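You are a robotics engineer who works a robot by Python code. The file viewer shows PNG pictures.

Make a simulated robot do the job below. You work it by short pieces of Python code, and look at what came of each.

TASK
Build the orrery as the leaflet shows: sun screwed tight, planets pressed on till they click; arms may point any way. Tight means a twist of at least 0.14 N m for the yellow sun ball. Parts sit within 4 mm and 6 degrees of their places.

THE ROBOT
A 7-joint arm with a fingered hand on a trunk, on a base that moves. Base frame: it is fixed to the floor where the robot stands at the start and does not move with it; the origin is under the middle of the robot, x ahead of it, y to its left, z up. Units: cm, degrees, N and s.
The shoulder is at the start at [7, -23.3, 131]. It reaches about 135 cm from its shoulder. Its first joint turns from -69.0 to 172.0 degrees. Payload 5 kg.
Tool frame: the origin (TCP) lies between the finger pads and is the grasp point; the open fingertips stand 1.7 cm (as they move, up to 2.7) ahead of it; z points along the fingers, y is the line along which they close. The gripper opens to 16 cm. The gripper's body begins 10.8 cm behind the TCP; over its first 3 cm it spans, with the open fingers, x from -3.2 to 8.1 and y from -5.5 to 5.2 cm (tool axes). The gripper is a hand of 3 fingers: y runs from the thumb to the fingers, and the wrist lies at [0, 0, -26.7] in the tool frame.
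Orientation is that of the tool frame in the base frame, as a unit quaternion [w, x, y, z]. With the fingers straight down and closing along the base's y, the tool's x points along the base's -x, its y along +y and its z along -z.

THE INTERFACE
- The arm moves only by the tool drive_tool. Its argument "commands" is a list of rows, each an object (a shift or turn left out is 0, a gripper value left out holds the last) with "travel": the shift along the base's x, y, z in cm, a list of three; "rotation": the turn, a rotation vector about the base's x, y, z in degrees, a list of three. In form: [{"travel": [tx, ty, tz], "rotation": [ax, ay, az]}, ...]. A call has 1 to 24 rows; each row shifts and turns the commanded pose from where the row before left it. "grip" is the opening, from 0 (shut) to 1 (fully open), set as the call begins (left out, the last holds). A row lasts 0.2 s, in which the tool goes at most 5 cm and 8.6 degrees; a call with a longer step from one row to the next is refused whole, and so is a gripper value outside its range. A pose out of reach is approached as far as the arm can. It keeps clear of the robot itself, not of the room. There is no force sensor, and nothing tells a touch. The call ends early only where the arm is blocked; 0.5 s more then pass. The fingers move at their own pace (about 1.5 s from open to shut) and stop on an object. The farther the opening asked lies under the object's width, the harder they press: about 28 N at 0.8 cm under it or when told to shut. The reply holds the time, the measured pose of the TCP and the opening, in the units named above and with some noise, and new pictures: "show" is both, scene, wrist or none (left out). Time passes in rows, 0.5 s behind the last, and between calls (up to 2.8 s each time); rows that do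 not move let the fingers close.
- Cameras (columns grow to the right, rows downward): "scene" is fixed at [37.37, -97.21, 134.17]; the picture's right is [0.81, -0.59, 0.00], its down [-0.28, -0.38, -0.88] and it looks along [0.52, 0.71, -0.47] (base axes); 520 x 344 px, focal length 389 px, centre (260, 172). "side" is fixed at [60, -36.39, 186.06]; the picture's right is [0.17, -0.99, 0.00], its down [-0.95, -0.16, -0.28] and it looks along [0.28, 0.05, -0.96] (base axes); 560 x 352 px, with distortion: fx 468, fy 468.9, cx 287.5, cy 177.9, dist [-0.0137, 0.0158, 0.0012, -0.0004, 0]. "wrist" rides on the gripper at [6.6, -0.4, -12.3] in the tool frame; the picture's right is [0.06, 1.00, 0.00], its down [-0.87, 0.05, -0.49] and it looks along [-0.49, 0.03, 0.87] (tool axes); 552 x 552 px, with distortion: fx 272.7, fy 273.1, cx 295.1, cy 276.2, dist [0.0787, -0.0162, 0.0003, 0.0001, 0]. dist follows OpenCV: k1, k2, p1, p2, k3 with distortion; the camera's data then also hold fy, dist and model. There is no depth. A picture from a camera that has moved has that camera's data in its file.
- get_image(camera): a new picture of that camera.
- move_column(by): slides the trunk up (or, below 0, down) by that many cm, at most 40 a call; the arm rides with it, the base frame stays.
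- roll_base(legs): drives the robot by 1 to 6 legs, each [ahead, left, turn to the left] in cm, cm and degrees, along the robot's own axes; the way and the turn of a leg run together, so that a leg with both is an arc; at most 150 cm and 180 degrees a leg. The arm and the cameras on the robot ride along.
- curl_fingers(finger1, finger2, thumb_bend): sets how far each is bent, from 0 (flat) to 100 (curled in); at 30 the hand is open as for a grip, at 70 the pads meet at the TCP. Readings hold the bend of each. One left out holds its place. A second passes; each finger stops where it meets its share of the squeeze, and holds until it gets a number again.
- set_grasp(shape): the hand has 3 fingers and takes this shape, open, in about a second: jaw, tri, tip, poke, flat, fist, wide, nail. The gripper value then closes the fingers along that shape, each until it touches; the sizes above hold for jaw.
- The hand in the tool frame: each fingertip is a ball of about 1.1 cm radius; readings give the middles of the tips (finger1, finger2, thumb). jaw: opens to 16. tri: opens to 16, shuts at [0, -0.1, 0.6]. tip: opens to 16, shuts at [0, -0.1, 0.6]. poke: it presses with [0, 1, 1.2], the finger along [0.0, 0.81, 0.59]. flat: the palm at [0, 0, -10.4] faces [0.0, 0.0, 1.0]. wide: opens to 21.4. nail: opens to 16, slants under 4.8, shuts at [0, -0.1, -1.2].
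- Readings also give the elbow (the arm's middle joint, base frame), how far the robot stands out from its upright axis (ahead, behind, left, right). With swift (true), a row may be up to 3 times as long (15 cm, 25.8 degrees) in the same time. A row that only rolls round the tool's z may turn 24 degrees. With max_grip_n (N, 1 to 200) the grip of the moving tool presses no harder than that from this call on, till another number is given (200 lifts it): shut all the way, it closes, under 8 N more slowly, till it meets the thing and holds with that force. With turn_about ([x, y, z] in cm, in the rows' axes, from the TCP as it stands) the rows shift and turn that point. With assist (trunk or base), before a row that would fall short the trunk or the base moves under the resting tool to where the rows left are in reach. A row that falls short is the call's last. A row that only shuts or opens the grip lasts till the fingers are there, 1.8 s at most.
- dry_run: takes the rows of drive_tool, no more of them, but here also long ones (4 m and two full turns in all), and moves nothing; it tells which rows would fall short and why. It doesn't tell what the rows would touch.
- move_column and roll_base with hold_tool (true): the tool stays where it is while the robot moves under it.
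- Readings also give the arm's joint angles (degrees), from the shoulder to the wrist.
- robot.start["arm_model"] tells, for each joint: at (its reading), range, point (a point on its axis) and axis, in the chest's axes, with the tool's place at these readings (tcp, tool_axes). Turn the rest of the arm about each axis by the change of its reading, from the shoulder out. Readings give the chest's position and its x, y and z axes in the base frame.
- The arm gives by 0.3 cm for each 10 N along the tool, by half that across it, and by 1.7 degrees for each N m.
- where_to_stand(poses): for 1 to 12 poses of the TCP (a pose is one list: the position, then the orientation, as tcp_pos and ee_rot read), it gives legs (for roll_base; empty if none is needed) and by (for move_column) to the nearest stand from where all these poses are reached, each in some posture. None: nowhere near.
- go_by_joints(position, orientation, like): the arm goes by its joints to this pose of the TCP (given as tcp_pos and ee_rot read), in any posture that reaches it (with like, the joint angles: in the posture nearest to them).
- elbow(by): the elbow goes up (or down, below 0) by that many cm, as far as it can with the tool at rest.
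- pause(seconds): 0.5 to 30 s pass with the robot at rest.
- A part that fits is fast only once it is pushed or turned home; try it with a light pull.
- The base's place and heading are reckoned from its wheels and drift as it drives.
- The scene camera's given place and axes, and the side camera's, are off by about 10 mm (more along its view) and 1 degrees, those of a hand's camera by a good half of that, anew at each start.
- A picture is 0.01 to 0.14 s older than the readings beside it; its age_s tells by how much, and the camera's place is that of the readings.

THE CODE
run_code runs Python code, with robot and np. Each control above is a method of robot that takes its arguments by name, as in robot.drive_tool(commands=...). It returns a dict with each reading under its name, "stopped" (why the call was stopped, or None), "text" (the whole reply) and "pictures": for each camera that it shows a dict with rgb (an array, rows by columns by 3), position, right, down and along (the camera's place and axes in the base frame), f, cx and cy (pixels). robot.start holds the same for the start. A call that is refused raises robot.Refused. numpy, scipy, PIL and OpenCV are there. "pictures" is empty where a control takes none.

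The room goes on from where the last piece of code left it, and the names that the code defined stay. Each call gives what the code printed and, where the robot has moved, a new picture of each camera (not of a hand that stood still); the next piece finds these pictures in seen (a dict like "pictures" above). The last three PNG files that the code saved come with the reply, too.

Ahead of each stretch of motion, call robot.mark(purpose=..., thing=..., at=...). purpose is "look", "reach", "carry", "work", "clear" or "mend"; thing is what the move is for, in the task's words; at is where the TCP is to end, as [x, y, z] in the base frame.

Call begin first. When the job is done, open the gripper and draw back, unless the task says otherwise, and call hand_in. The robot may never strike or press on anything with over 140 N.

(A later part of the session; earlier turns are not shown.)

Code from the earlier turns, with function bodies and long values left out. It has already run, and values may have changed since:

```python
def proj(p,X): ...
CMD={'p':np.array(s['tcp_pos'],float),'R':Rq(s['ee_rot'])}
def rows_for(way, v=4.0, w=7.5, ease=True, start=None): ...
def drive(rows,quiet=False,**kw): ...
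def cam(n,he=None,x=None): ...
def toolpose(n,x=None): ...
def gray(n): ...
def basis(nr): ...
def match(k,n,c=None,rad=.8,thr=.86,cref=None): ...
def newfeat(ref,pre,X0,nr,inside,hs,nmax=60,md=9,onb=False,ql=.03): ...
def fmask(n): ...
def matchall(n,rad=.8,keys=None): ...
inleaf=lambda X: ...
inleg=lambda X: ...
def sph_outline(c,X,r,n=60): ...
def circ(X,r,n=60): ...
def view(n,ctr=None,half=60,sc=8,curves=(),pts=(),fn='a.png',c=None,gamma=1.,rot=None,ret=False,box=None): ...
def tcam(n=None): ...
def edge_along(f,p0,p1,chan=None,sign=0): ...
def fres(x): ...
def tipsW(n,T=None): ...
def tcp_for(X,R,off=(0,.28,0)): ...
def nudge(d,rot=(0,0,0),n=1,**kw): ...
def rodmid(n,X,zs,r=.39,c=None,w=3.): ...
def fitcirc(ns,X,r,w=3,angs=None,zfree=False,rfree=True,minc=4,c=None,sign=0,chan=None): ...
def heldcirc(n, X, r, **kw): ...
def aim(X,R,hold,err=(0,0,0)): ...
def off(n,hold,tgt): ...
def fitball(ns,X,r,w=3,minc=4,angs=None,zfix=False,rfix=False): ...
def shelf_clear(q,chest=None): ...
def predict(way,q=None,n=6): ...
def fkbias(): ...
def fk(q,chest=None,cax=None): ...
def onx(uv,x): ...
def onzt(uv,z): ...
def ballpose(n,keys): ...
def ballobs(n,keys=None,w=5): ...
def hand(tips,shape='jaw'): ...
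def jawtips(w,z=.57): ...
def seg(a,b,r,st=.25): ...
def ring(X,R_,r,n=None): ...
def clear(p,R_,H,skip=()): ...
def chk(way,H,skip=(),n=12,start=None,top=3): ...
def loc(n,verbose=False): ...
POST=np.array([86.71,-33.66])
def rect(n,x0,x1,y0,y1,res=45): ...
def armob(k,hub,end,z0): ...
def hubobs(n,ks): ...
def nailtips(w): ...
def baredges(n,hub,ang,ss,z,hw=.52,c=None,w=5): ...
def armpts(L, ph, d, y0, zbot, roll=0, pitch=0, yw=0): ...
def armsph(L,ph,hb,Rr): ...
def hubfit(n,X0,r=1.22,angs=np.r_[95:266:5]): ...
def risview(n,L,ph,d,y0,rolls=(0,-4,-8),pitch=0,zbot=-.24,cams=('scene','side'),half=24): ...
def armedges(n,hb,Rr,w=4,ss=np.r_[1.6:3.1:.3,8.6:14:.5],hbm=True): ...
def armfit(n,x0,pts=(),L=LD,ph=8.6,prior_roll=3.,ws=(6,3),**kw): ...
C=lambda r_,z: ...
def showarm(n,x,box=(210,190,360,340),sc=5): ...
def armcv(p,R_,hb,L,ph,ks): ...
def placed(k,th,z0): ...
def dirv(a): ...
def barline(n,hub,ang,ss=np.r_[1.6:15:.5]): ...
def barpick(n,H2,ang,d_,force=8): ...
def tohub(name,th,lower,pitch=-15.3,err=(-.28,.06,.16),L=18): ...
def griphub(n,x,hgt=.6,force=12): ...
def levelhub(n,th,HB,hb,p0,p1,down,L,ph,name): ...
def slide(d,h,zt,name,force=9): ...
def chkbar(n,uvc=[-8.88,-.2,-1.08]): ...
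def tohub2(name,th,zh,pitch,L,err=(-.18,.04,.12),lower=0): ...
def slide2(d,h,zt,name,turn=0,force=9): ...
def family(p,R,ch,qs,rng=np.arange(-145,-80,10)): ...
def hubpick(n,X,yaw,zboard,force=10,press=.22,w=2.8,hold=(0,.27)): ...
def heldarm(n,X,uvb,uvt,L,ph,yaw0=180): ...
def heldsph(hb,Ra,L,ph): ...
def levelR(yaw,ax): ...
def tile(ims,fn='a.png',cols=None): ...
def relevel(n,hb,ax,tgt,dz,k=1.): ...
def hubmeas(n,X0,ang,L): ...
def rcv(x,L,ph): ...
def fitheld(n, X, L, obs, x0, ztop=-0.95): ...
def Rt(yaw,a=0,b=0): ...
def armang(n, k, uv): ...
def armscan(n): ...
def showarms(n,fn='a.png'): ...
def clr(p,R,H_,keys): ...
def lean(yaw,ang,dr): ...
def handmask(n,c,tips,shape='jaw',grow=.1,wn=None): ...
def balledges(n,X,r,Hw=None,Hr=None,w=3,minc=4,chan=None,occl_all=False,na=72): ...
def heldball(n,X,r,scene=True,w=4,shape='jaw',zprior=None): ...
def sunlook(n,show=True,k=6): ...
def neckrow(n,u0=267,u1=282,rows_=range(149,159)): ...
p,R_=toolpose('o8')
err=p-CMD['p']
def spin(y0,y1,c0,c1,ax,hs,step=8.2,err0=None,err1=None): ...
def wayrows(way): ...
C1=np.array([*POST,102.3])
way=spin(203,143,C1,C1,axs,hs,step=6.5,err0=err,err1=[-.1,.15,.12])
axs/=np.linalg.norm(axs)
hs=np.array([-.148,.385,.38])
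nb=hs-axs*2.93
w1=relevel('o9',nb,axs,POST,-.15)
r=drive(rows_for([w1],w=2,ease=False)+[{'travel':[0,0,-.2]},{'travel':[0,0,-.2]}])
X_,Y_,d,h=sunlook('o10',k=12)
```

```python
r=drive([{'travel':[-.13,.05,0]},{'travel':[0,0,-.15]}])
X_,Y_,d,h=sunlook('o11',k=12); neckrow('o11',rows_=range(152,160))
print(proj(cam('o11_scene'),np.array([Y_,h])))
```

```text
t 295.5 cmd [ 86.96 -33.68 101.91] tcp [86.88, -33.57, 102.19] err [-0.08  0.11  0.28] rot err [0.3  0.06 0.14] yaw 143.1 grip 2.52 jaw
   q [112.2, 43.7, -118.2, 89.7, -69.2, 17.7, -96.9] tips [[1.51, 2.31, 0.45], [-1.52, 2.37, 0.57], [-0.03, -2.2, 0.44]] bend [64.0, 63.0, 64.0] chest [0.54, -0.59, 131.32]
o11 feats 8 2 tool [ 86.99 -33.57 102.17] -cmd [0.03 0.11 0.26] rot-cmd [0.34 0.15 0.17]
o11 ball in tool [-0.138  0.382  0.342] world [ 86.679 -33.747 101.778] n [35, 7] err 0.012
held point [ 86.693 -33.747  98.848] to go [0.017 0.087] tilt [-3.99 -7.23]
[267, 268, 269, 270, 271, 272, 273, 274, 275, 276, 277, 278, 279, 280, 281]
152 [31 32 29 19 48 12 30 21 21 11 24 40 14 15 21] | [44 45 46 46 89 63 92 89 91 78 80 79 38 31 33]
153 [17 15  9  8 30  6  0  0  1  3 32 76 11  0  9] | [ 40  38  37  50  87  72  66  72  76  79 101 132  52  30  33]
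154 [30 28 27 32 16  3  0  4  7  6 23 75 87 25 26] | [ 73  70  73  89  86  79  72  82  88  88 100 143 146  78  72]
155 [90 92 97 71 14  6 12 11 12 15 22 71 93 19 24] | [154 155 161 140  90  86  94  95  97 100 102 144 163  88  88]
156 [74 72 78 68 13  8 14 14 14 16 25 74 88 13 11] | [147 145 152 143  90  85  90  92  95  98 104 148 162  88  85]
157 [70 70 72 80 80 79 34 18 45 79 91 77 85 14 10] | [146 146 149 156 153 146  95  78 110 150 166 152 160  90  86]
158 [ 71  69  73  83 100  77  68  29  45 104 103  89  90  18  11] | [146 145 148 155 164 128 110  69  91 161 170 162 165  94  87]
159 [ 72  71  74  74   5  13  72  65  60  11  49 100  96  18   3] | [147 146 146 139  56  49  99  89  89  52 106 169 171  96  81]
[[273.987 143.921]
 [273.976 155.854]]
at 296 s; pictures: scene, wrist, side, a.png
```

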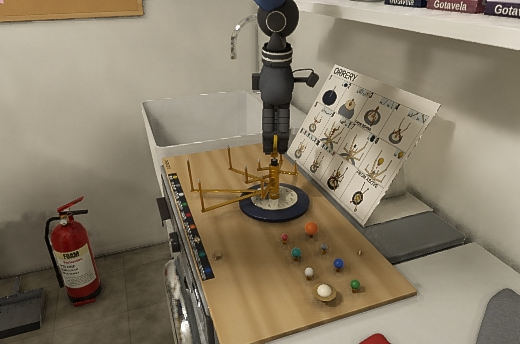

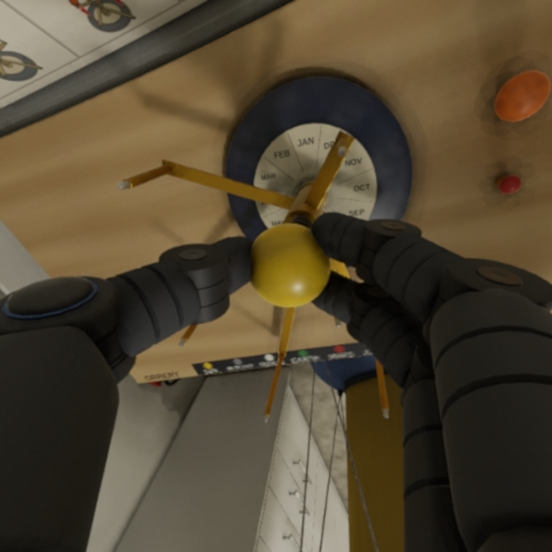

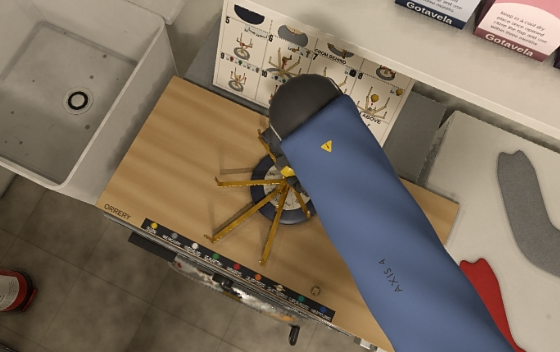

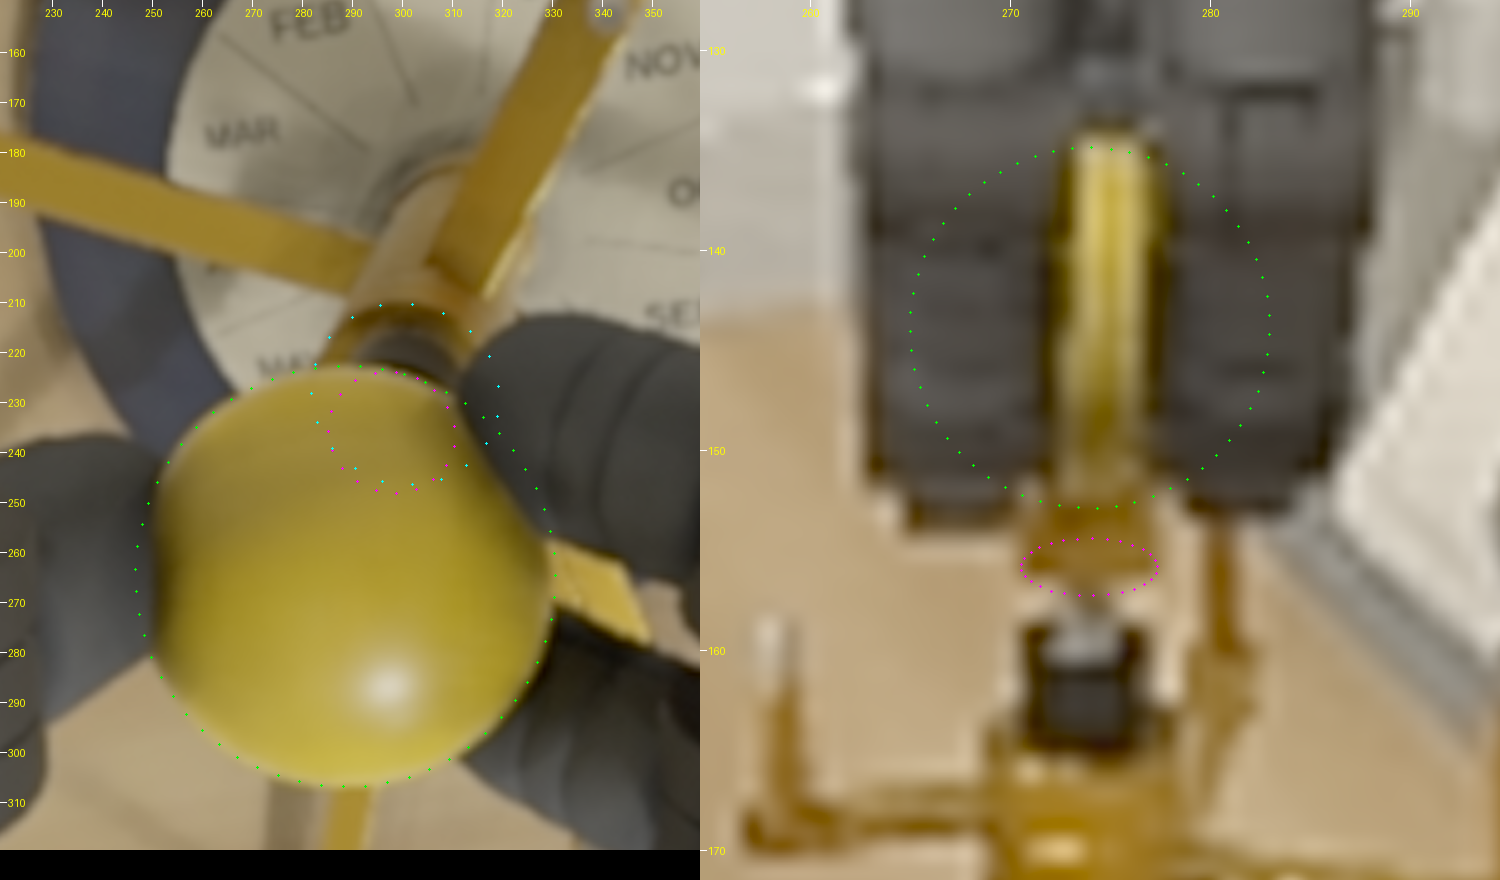

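```python
def errat(y): return np.array([np.interp(y,[-120,-50,-35,20,100,143,203],[-.14,-.08,-.11,-.17,-.13,0.,0.]),np.interp(y,[-120,-35,100,143,203],[.07,.09,.1,.15,.22]),0])
def spin2(y0,y1,zc0,zc1,ax,hs,step=8.2,corr=(0,0,0)):
    n=int(np.ceil(abs(y1-y0)/step)); way=[]
    for i in range(1,n+1):
        a=i/n; y=y0+a*(y1-y0); R=levelR(y,ax); way.append((aim([*POST,zc0+a*(zc1-zc0)],R,hs,errat(y))+corr,R))
    return way
hs=np.array([-.14,.385,.36])
zc=(CMD['p']+CMD['R'].apply(hs))[2]; print(zc, aim([*POST,zc],levelR(143,axs),hs,errat(143))-CMD['p'], np.degrees((levelR(143,axs)*CMD['R'].inv()).as_rotvec()))
way=spin2(143,-32,zc,zc-.06,axs,hs,step=8.0); predict(way[3::6]+way[-1:])
r=drive(wayrows(way))
X_,Y_,d,h=sunlook('o12',k=12); neckrow('o12',rows_=range(152,160))
print(proj(cam('o12_scene'),np.array([Y_,h])),shelf_clear(np.array(r['joint angles']),np.array(r['chest position'])))
```

```text
101.49844822324985 [ 0.068  0.044 -0.001] [0.343 0.426 0.108]
[ 87.2 -33.8 101.9] 111 q [ 110.   44. -115.   91.  -71.   12.  -64.] err 0.0 shelf 7.5
[ 87.1 -34.  101.9] 64 q [ 108.   43. -112.   92.  -77.    6.  -15.] err 0.0 shelf 9.0
[ 86.8 -34.1 101.9] 16 q [ 107.   39. -110.   88.  -84.    6.   31.] err 0.0 shelf 8.8
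[ 86.5 -34.  101.8] -32 q [ 110.   34. -117.   83.  -84.   15.   76.] err 0.0 shelf 6.2
[ 86.5 -34.  101.8] -32 q [ 110.   34. -117.   83.  -84.   15.   76.] err 0.0 shelf 6.2
t 300.5 cmd [ 86.52 -33.95 101.85] tcp [86.34, -33.8, 101.95] err [-0.18  0.15  0.1 ] rot err [-0.27  0.    0.23] yaw -31.7 grip 2.42 jaw
   q [115.2, 31.9, -126.9, 84.5, -77.8, 19.9, 78.6] tips [[1.49, 2.09, 0.54], [-1.55, 2.29, 0.56], [-0.03, -2.2, 0.44]] bend [65.0, 64.0, 65.0] chest [0.69, -0.59, 131.02]
o12 feats 73 6 tool [ 86.4  -33.83 102.01] -cmd [-0.12  0.12  0.17] rot-cmd [-0.36  0.02  0.1 ]
o12 ball in tool [-0.139  0.365  0.32 ] world [ 86.69  -33.641 101.645] n [32, 38] err 0.013
held point [ 86.689 -33.66   98.715] to go [0.021 0.   ] tilt [3.1 7.9]
[267, 268, 269, 270, 271, 272, 273, 274, 275, 276, 277, 278, 279, 280, 281]
152 [75 79 53 43 27  9 14 16 17 12  5 23 57 18 54] | [153 161 134 114  77  36  27  25  25  23  26  65 121  86 105]
153 [72 77 86 59 58  4  9 15 14  9  0 40 70 14 47] | [147 153 164 134 120  42  29  29  29  29  30  92 139  85 102]
154 [ 72  74  84  56  24   0   0   3   2   0   8 109  64  10  44] | [146 148 159 132  94  52  36  35  36  37  58 173 138  84 107]
155 [69 71 78 55 17 18 14 16 18 24 29 99 56  5 38] | [144 146 153 132  94  90  77  76  79  90  99 173 133  82 108]
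156 [70 70 75 55 11  6 10  5  5 11 17 93 66  6 33] | [145 145 151 134  93  89  90  83  84  92  97 172 143  83 107]
157 [ 69  69  73  80  25  10  14  18  15  15  30 100  64   7  30] | [145 145 149 157 103  89  93  96  93  93 108 176 140  83 105]
158 [ 71  70  73  86 109  70  25  23  23  83 117 101  71   8  25] | [147 146 148 158 176 132  84  82  82 146 185 173 145  83 100]
159 [ 72  70  74  78   8   4  50  56  30   3  54 111  71   4  22] | [147 146 148 144  61  45  86  91  66  46 110 178 144  79  98]
[[273.728 144.311]
 [273.718 156.263]] 6.457362996011932
at 300 s; pictures: scene, wrist, side, a.png
```

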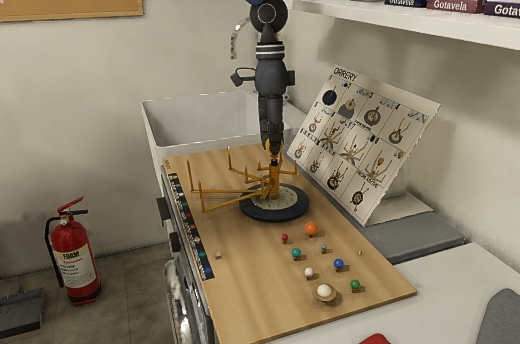

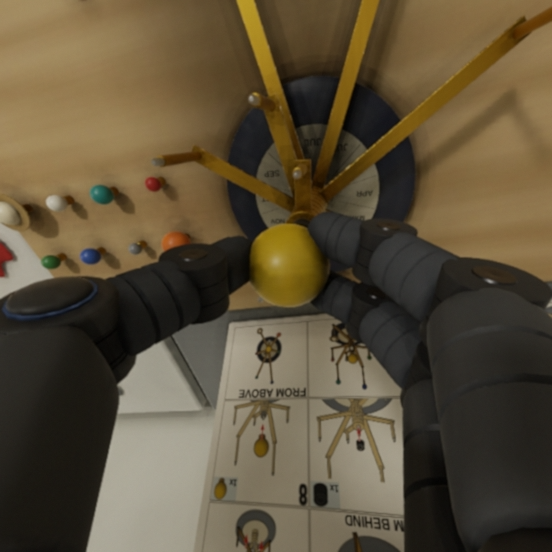

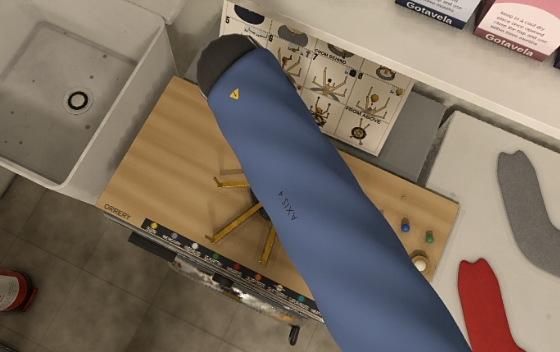

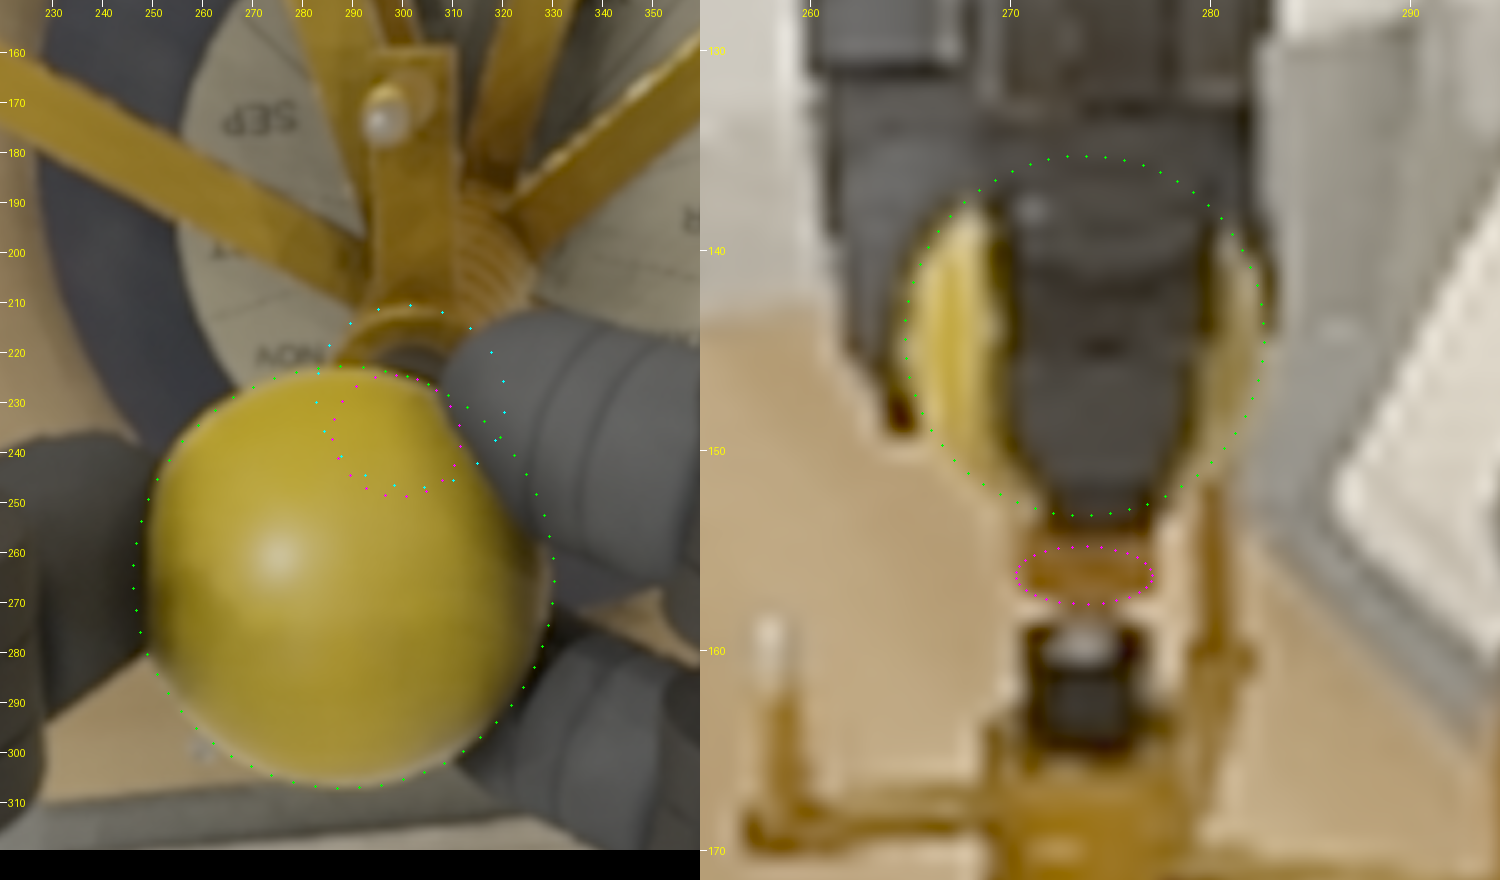

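```python
r=drive([{'travel':[0,0,.25]}])
X_,Y_,d,h=sunlook('o13',k=12,show=False); neckrow('o13',rows_=range(155,160))
```

```text
t 301.0 cmd [ 86.52 -33.95 102.1 ] tcp [86.43, -33.81, 102.13] err [-0.09  0.14  0.03] rot err [-0.35  0.14  0.22] yaw -31.7 grip 2.28 jaw
   q [115.3, 31.8, -126.9, 84.3, -77.9, 20.1, 78.4] tips [[1.49, 2.09, 0.54], [-1.47, 2.43, 0.64], [-0.07, -2.08, 0.43]] bend [65.0, 64.0, 65.0] chest [0.69, -0.6, 131.01]
o13 feats 74 6 tool [ 86.43 -33.83 102.26] -cmd [-0.09  0.12  0.17] rot-cmd [-0.42  0.05  0.22]
o13 ball in tool [-0.152  0.415  0.412] world [ 86.758 -33.62  101.797] n [32, 44] err 0.017
held point [ 86.755 -33.642  98.867] to go [-0.045 -0.018] tilt [3.11 7.95]
[267, 268, 269, 270, 271, 272, 273, 274, 275, 276, 277, 278, 279, 280, 281]
155 [69 72 78 59 14  9 11  5  7  7 23 83 40  8 42] | [144 147 154 139  98  96  96  86  87  89 103 160 117  85 114]
156 [70 69 74 60 18  8 12 12 14 14 18 79 60  8 35] | [145 144 151 140 102  96 101 100 101 100 100 157 136  86 112]
157 [70 70 72 80 79 40 23 23 24 68 70 88 63  8 34] | [145 146 149 157 156 117  97  97  99 145 147 164 138  86 111]
158 [ 72  71  72  83 102  81  27  23  44 114 104  94  66   9  26] | [147 147 148 155 167 137  76  70  96 174 172 166 140  84 102]
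159 [ 73  70  73  73   5  10  57  51  38  12  49 104  68   5  23] | [148 146 147 138  56  47  85  77  68  53 105 171 140  80  99]
at 301 s; pictures: scene, wrist, side
```

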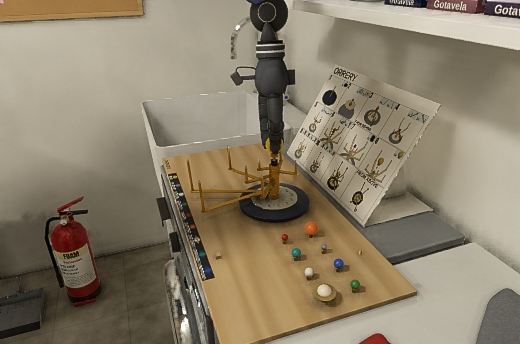

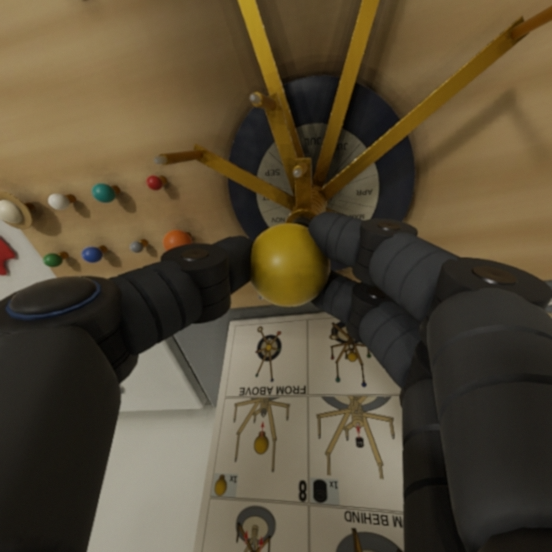

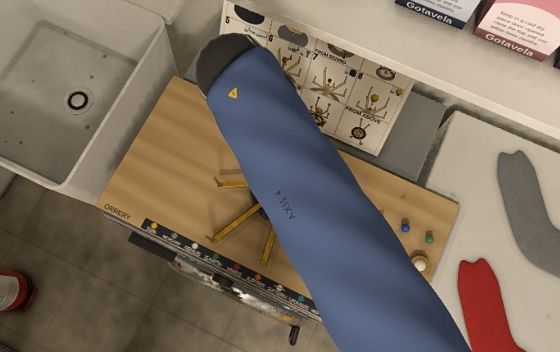

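```python
r=drive([{'travel':[0,0,-.3]},{'travel':[0,0,-.25]}])
X_,Y_,d,h=sunlook('o14',k=12); neckrow('o14',rows_=range(155,161))
```

```text
t 301.7 cmd [ 86.52 -33.95 101.55] tcp [86.36, -33.6, 102.08] err [-0.16  0.35  0.53] rot err [-0.3  -0.11  0.23] yaw -31.7 grip 2.29 jaw
   q [115.1, 31.9, -126.8, 84.3, -77.8, 19.9, 78.4] tips [[1.5, 2.11, 0.49], [-1.52, 2.36, 0.56], [-0.07, -2.08, 0.43]] bend [65.0, 64.0, 65.0] chest [0.64, -0.4, 131.03]
o14 feats 74 6 tool [ 86.45 -33.78 102.2 ] -cmd [-0.07  0.17  0.66] rot-cmd [-0.33 -0.1   0.24]
o14 ball in tool [-0.166  0.418  0.211] world [ 86.797 -33.542 101.939] n [32, 36] err 0.012
held point [ 86.803 -33.559  99.009] to go [-0.093 -0.101] tilt [2.95 7.87]
[267, 268, 269, 270, 271, 272, 273, 274, 275, 276, 277, 278, 279, 280, 281]
155 [69 71 79 52 13  4 10  5  4 12 28 83 46  4 41] | [144 147 154 128  90  81  84  78  78  88 103 157 120  79 112]
156 [70 71 75 81 78 38 14 15 18 51 76 81 50  3 37] | [146 147 150 157 154 111  83  82  88 124 150 154 124  79 112]
157 [ 71  71  71  75  87 108  54  26  64  97  80  84  62   6  36] | [147 147 148 151 159 171 107  75 120 162 150 156 136  82 111]
158 [72 70 72 82 96 74 45 18 41 90 99 92 66  8 32] | [147 146 148 154 159 124  83  51  82 143 163 162 137  81 106]
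159 [72 72 73 74  4  9 70 69 45  5 48 99 52  3 26] | [148 147 148 140  55  46  97  93  73  44 101 164 122  75 101]
160 [ 73  72  78  85   0  33  75  81  40   0  34 118  16   0  13] | [147 147 150 146  39  59  94  98  59  16  80 181  86  68  89]
at 302 s; pictures: scene, wrist, side, a.png
```

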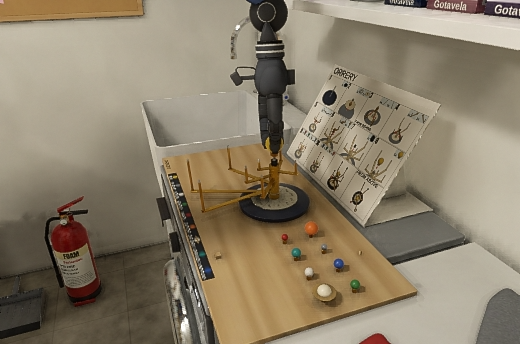

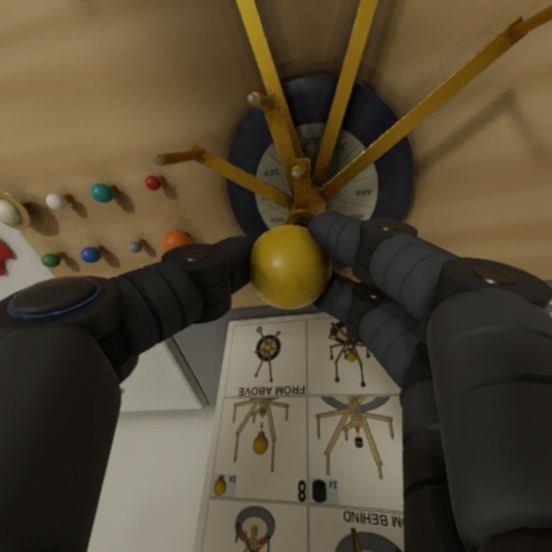

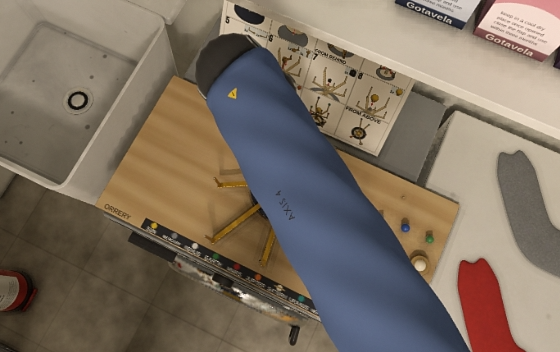

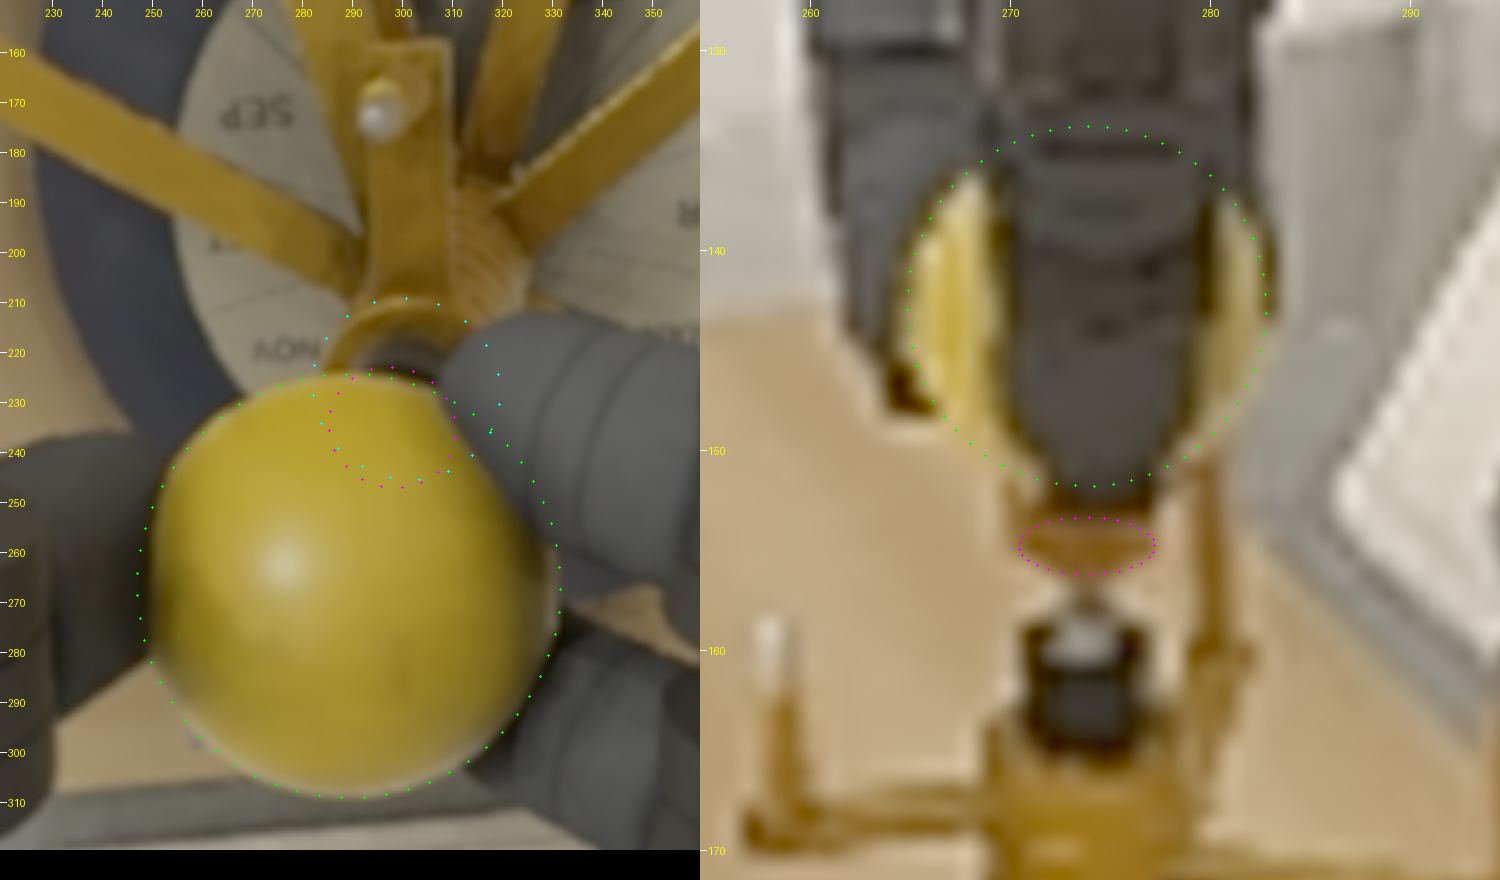

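```python
robot.mark(purpose='mend',thing='sun',at=[86.7,-33.7,102.6])
r=drive([{'travel':[0,0,.5]},{'travel':[0,0,.4]}])
XA,Y_,d,h=sunlook('o15',k=12); neckrow('o15',rows_=range(152,158))
print(proj(cam('o15_scene'),np.array([Y_,h])))
```

```text
t 302.6 cmd [ 86.52 -33.95 102.45] tcp [86.39, -33.75, 102.57] err [-0.13  0.2   0.12] rot err [-0.27  0.    0.23] yaw -31.7 grip 2.26 jaw
   q [115.5, 32.0, -126.6, 84.4, -78.2, 20.1, 78.3] tips [[1.5, 2.11, 0.49], [-1.48, 2.42, 0.59], [-0.07, -2.08, 0.43]] bend [65.0, 64.0, 65.0] chest [0.67, -0.59, 131.02]
o15 feats 75 6 tool [ 86.43 -33.82 102.7 ] -cmd [-0.09  0.13  0.25] rot-cmd [-0.32 -0.05  0.22]
o15 ball in tool [-0.157  0.473  0.267] world [ 86.8   -33.542 102.371] n [33, 38] err 0.017
held point [ 86.803 -33.559  99.441] to go [-0.093 -0.101] tilt [3.   7.86]
[267, 268, 269, 270, 271, 272, 273, 274, 275, 276, 277, 278, 279, 280, 281]
152 [76 81 89 55 12 16 21 21 20 21 31 88 42 19 61] | [150 155 162 130  90  91  90  84  83  85  98 159 116  86 109]
153 [73 77 86 66 15  6  7  8  1 10 19 76 43 14 47] | [147 151 159 142  94  86  85  84  77  86  95 151 119  85 100]
154 [72 74 82 88 81 36 12 11 13 33 59 80 48 10 44] | [146 148 156 163 157 112  85  82  85 109 135 156 125  84 105]
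155 [70 71 74 80 87 97 89 66 92 83 76 78 48  6 36] | [145 146 149 155 161 166 150 123 156 154 151 154 125  83 106]
156 [ 70  71  71  73  83  92  61 107  70  82  77  77  48   5  31] | [146 146 146 148 155 156 110 152 125 149 150 153 125  83 106]
157 [71 71 70 74 82 99 69 62 82 91 82 79 61  8 30] | [147 147 146 148 152 157 111 100 130 153 153 153 136  86 106]
[[273.848 141.036]
 [273.845 153.058]]
at 303 s; pictures: scene, wrist, side, a.png
```

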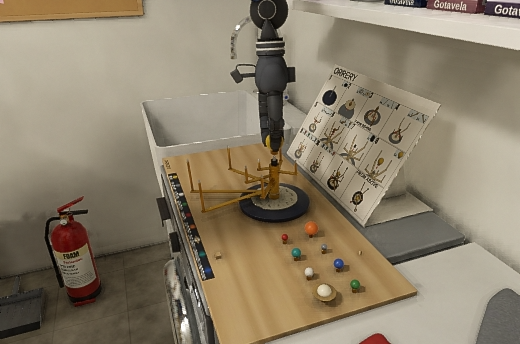

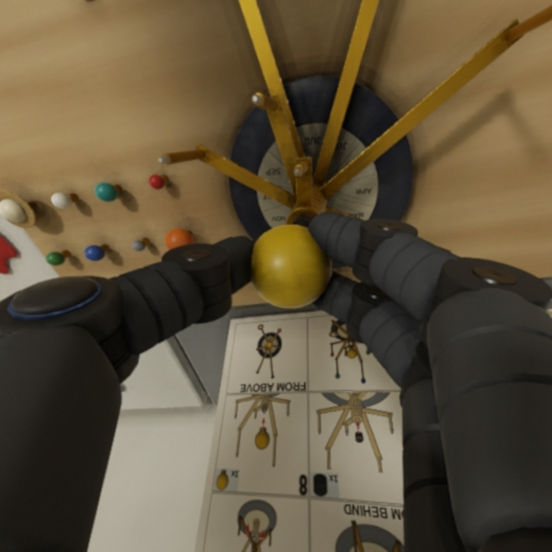

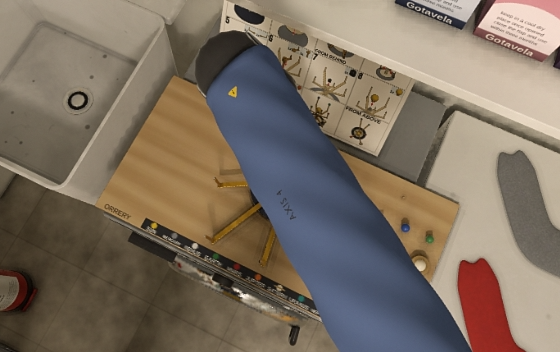

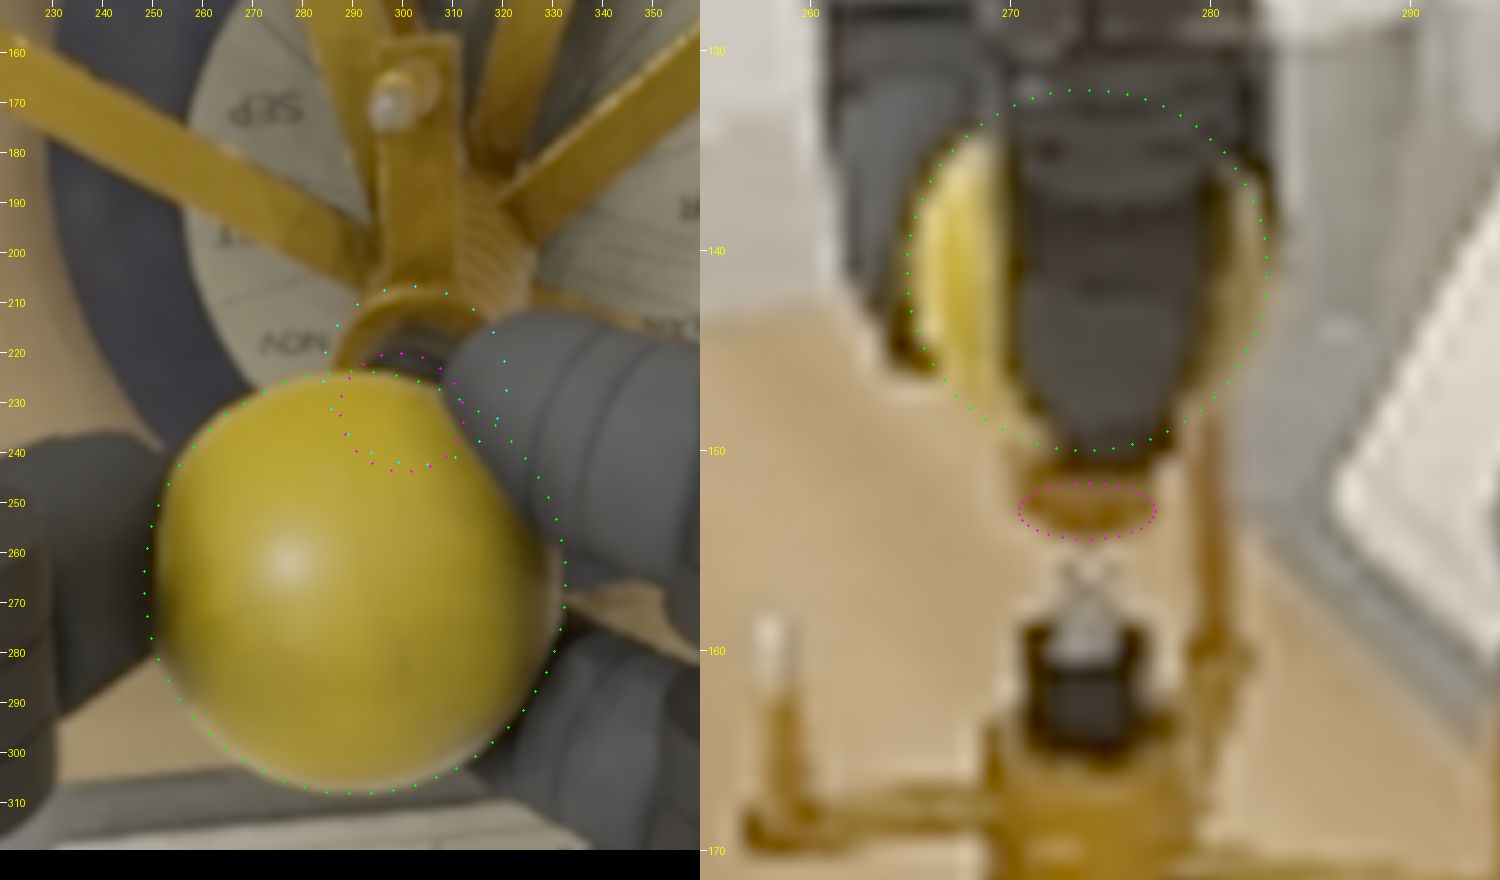

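```python
hs=np.array([-.157,.46,.28])
way=spin2(-32,204,102.2,102.2,axs,hs,step=8.3); predict(way[3::6]+way[-1:])
r=drive(wayrows(way))
XB,Y_,d,h=sunlook('o16',k=12); neckrow('o16',rows_=range(151,158))
print(proj(cam('o16_scene'),np.array([Y_,h])),shelf_clear(np.array(r['joint angles']),np.array(r['chest position'])))
ch=np.array(r['chest position'])
for y in (-60,-80,-100,-115):
    R=levelR(y,axs); print(y); family(aim([*POST,101.4],R,hs),R,ch,np.array([112,34,-120,84,-76,19,50.-y]),rng=(-135,-125,-115))
```

```text
[ 86.7 -34.2 102.5] 1 q [ 118.   33. -130.   89.  -72.   17.   50.] err 0.0 shelf 6.6
[ 87.1 -34.2 102.5] 49 q [ 122.   35. -135.   94.  -62.   16.    5.] err 0.0 shelf 8.5
[ 87.3 -33.9 102.5] 98 q [ 125.   36. -141.   95.  -52.   20.  -43.] err 0.0 shelf 9.1
[ 87.1 -33.6 102.5] 147 q [ 127.   34. -147.   92.  -46.   30.  -91.] err 0.0 shelf 6.7
[ 86.8 -33.4 102.5] -164 q [ 125.   31. -147.   87.  -50.   39. -142.] err 0.0 shelf 4.0
[ 86.7 -33.4 102.5] -156 q [ 124.   30. -147.   86.  -51.   39. -151.] err 0.0 shelf 3.7
t 309.4 cmd [ 86.69 -33.43 102.54] tcp [86.61, -33.17, 102.76] err [-0.08  0.26  0.22] rot err [0.31 0.22 0.56] yaw -155.3 grip 2.19 jaw
   q [118.4, 35.2, -132.6, 83.4, -65.7, 33.5, -158.9] tips [[1.54, 2.25, 0.66], [-1.48, 2.42, 0.59], [-0.07, -2.08, 0.43]] bend [64.0, 64.0, 65.0] chest [0.69, -0.57, 130.98]
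o16 feats 28 0 tool [ 86.69 -33.24 102.8 ] -cmd [-0.    0.19  0.26] rot-cmd [0.12 0.3  0.46]
o16 ball in tool [-0.225  0.435  0.404] world [ 86.629 -33.682 102.34 ] n [33, 50] err 0.012
held point [ 86.613 -33.676  99.41 ] to go [0.097 0.016] tilt [ 4.87 -6.85]
[267, 268, 269, 270, 271, 272, 273, 274, 275, 276, 277, 278, 279, 280, 281]
151 [81 83 85 81  7 18 19 17 19 21 26 28 27 18 52] | [156 158 160 159  90 105 105  89  71  52  45  43  45  39  72]
152 [76 81 87 94 14  7  0  0 18 27 20 23 30 30 72] | [151 155 161 169  95  94  83  79  86  77  57  57  67  69 105]
153 [74 77 84 95 19 12 16 18 21 30 46 75 62 24 51] | [148 152 158 170 100  98 104 104 101 100 107 134 122  82  98]
154 [72 75 81 91 39 17 19 16 19 24 34 71 53 11 46] | [148 150 156 166 117  98  99  96 100 103 111 146 127  82 106]
155 [70 72 75 83 89 84 60 49 64 71 77 79 50  6 36] | [146 148 151 158 164 155 124 111 132 146 155 156 128  82 106]
156 [ 71  70  72  75  83  93  68 156  76  82  77  77  49   4  32] | [148 146 149 150 156 157 118 201 132 151 152 154 127  82 108]
157 [71 71 72 75 81 98 81 70 81 90 82 81 62  8 34] | [147 147 148 150 152 156 123 107 130 153 154 155 138  85 111]
[[273.631 141.542]
 [273.506 153.567]] 3.644989610495296
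-60
   [ 118.   29. -135.   83.  -72.   29.  107.] err 0.0 shelf 4.8 elbow z 152.0 P4 u,z 91.0 136.4
   [ 113.   32. -125.   81.  -80.   23.  103.] err 0.0 shelf 4.8 elbow z 148.1 P4 u,z 91.9 136.7
   [ 108.   36. -116.   82.  -84.   17.  103.] err 1.7 shelf 5.6 elbow z 144.4 P4 u,z 91.8 136.5
-80
   [ 118.   29. -135.   82.  -71.   32.  125.] err 0.0 shelf 3.9 elbow z 151.7 P4 u,z 91.9 136.4
   [ 113.   32. -125.   80.  -80.   26.  122.] err 0.0 shelf 3.9 elbow z 147.8 P4 u,z 92.8 136.8
   [ 108.   36. -116.   80.  -84.   20.  121.] err 1.53 shelf 4.7 elbow z 144.1 P4 u,z 92.7 136.6
-100
   [ 117.   30. -135.   81.  -70.   34.  145.] err 0.0 shelf 3.3 elbow z 151.5 P4 u,z 92.4 136.4
   [ 113.   33. -125.   79.  -78.   28.  141.] err 0.0 shelf 3.3 elbow z 147.6 P4 u,z 93.3 136.8
   [ 108.   36. -115.   79.  -84.   22.  140.] err 0.84 shelf 3.8 elbow z 143.9 P4 u,z 93.6 136.8
-115
   [ 118.   31. -135.   81.  -68.   35.  160.] err 0.0 shelf 3.1 elbow z 151.4 P4 u,z 92.5 136.5
   [ 113.   34. -125.   80.  -77.   29.  156.] err 0.0 shelf 3.1 elbow z 147.6 P4 u,z 93.4 136.8
   [ 108.   36. -115.   78.  -84.   24.  154.] err 0.02 shelf 3.2 elbow z 143.8 P4 u,z 94.2 137.1
at 309 s; pictures: scene, wrist, side, a.png
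```

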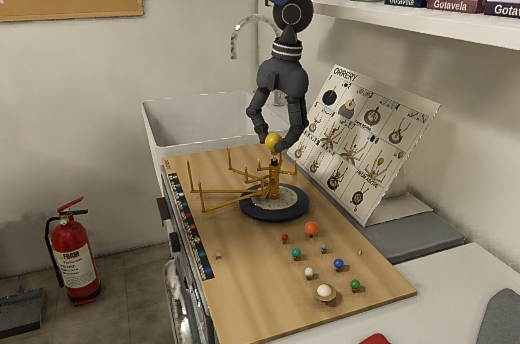

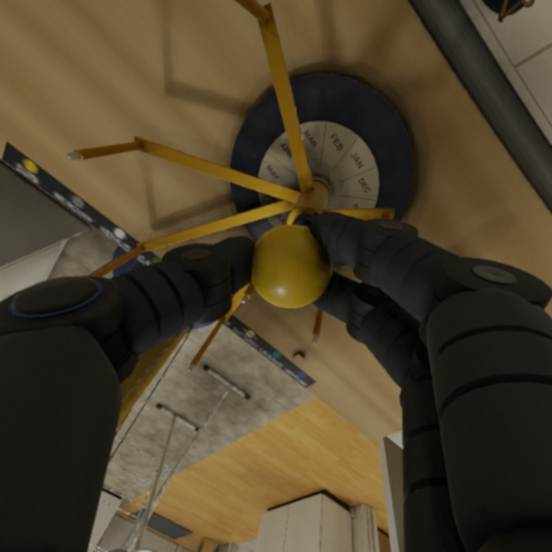

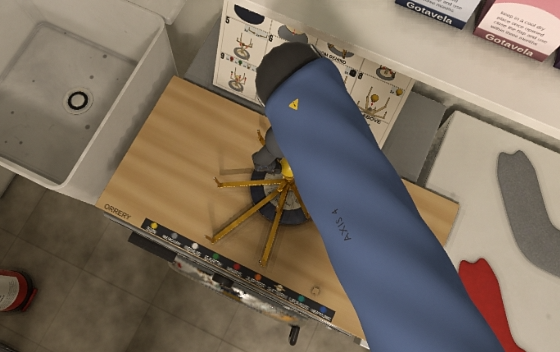

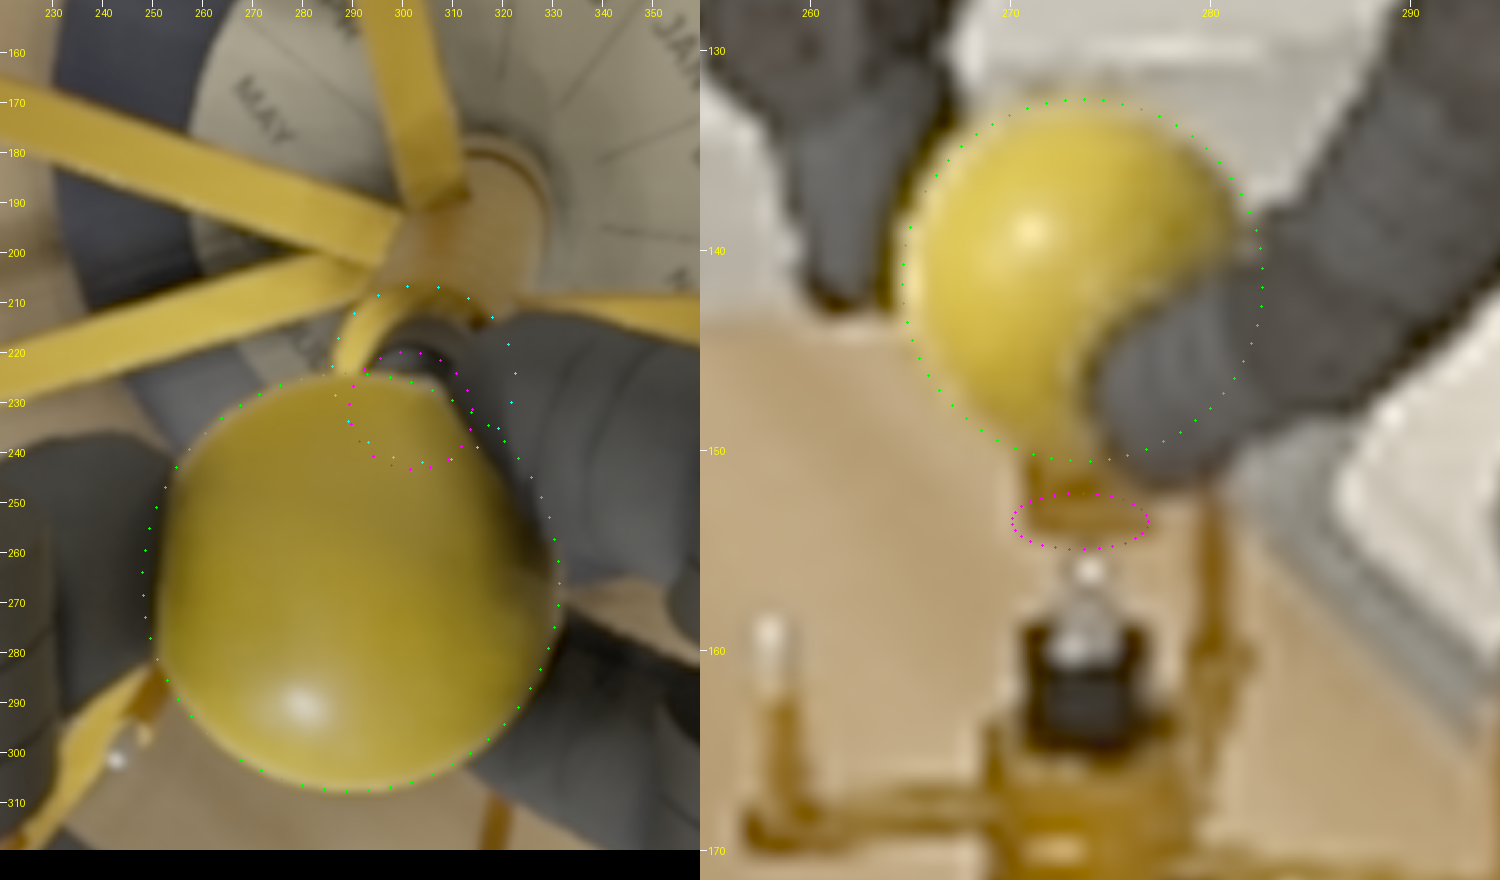

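```python
axs=-np.array([.02,.165,.986]); axs/=np.linalg.norm(axs); hs=np.array([-.18,.45,.32])
robot.mark(purpose='work',thing='sun',at=[86.7,-33.7,101.5])
R=levelR(204,axs); w0=[(aim([*POST,z],R,hs,errat(204)),R) for z in (101.95,101.7,101.5)]
print(w0[0][0]-CMD['p'])
r=drive(wayrows(w0))
X_,Y_,d,h=sunlook('o17',k=8,show=False); neckrow('o17',rows_=range(154,159))
way=spin2(204,100,101.5,101.42,axs,hs,step=8.2)
r=drive(wayrows(way))
X_,Y_,d,h=sunlook('o18',k=8); neckrow('o18',rows_=range(154,160))
```

```text
[ 0.031 -0.014 -0.202]
t 310.4 cmd [ 86.72 -33.45 101.89] tcp [86.59, -33.25, 102.05] err [-0.13  0.2   0.16] rot err [0.21 0.23 0.57] yaw -155.3 grip 2.19 jaw
   q [117.7, 35.8, -132.2, 83.0, -65.1, 34.3, -159.3] tips [[1.54, 2.25, 0.66], [-1.48, 2.42, 0.59], [-0.07, -2.08, 0.43]] bend [65.0, 64.0, 65.0] chest [0.66, -0.53, 130.99]
o17 feats 31 0 tool [ 86.65 -33.27 102.25] -cmd [-0.07  0.18  0.36] rot-cmd [0.13 0.21 0.46]
o17 ball in tool [-0.21   0.423  0.334] world [ 86.602 -33.685 101.852] n [34, 49] err 0.014
held point [ 86.591 -33.679  98.922] to go [0.119 0.019] tilt [ 5.17 -8.26]
[267, 268, 269, 270, 271, 272, 273, 274, 275, 276, 277, 278, 279, 280, 281]
154 [72 75 82 85 15  9  0  0 18 12  8  9  0 12 86] | [147 150 157 161  97  95  80  72  75  51  36  38  36  56 134]
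155 [70 72 76 84 21 16  0  5 13  9  3 40 51 25 59] | [146 147 150 160 102 101  84  83  80  64  50  90 110  93 128]
156 [72 70 73 80 28 22 24 20 13 24 31 77 66 12 44] | [147 145 149 156 107 102 102  95  84  91  95 145 141  94 124]
157 [71 70 71 77 88 95 45 27 58 97 98 88 63  8 40] | [147 146 147 152 161 162 106  85 120 163 168 163 143  92 123]
158 [ 72  71  70  80  96  75  53  38  45  98 103  92  68  11  40] | [148 147 146 151 159 125  93  76  88 154 169 165 147  94 121]
t 313.4 cmd [ 87.26 -33.88 101.81] tcp [87.15, -33.71, 102.24] err [-0.11  0.17  0.43] rot err [ 0.77 -0.15  0.4 ] yaw 100.5 grip 2.24 jaw
   q [111.3, 44.9, -115.4, 93.4, -70.1, 9.5, -52.0] tips [[1.54, 2.09, 0.65], [-1.45, 2.3, 0.6], [-0.07, -2.08, 0.43]] bend [65.0, 64.0, 65.0] chest [0.52, -0.54, 130.9]
o18 feats 31 0 tool [ 87.21 -33.78 102.21] -cmd [-0.05  0.1   0.4 ] rot-cmd [ 0.62 -0.07  0.29]
o18 ball in tool [-0.205  0.387  0.391] world [ 86.858 -33.623 101.762] n [33, 30] err 0.019
held point [ 86.862 -33.591  98.832] to go [-0.152 -0.069] tilt [-9.17 -3.43]
[267, 268, 269, 270, 271, 272, 273, 274, 275, 276, 277, 278, 279, 280, 281]
154 [ 75  87  99  33  30   0   8  14  20  14  17 108  44  16  59] | [147 155 160  89  79  37  33  29  33  31  49 162 115  90 121]
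155 [ 69  74  79  20  10  16  19   4   1   0  20 108  42   9  46] | [144 148 149  88  74  71  59  32  23  21  64 172 118  88 117]
156 [71 71 79 59 33 12 19  8  7 17 60 97 49  7 38] | [146 146 152 131 102  72  66  45  44  62 118 167 126  88 115]
157 [ 69  70  74  80  93  82  67  43  68 120 101  89  46   8  37] | [144 145 149 153 160 137 110  80 112 176 168 163 124  89 117]
158 [ 71  70  72  80  98  56  48  34  48  95 103  90  57  11  34] | [146 145 146 149 157 101  82  65  88 148 169 163 134  92 115]
159 [ 72  71  75  74   6  20  88  80  66   8  51 107  48   4  33] | [147 146 148 138  54  53 113 103  95  48 107 176 123  84 115]
at 313 s; pictures: scene, wrist, side, a.png
```

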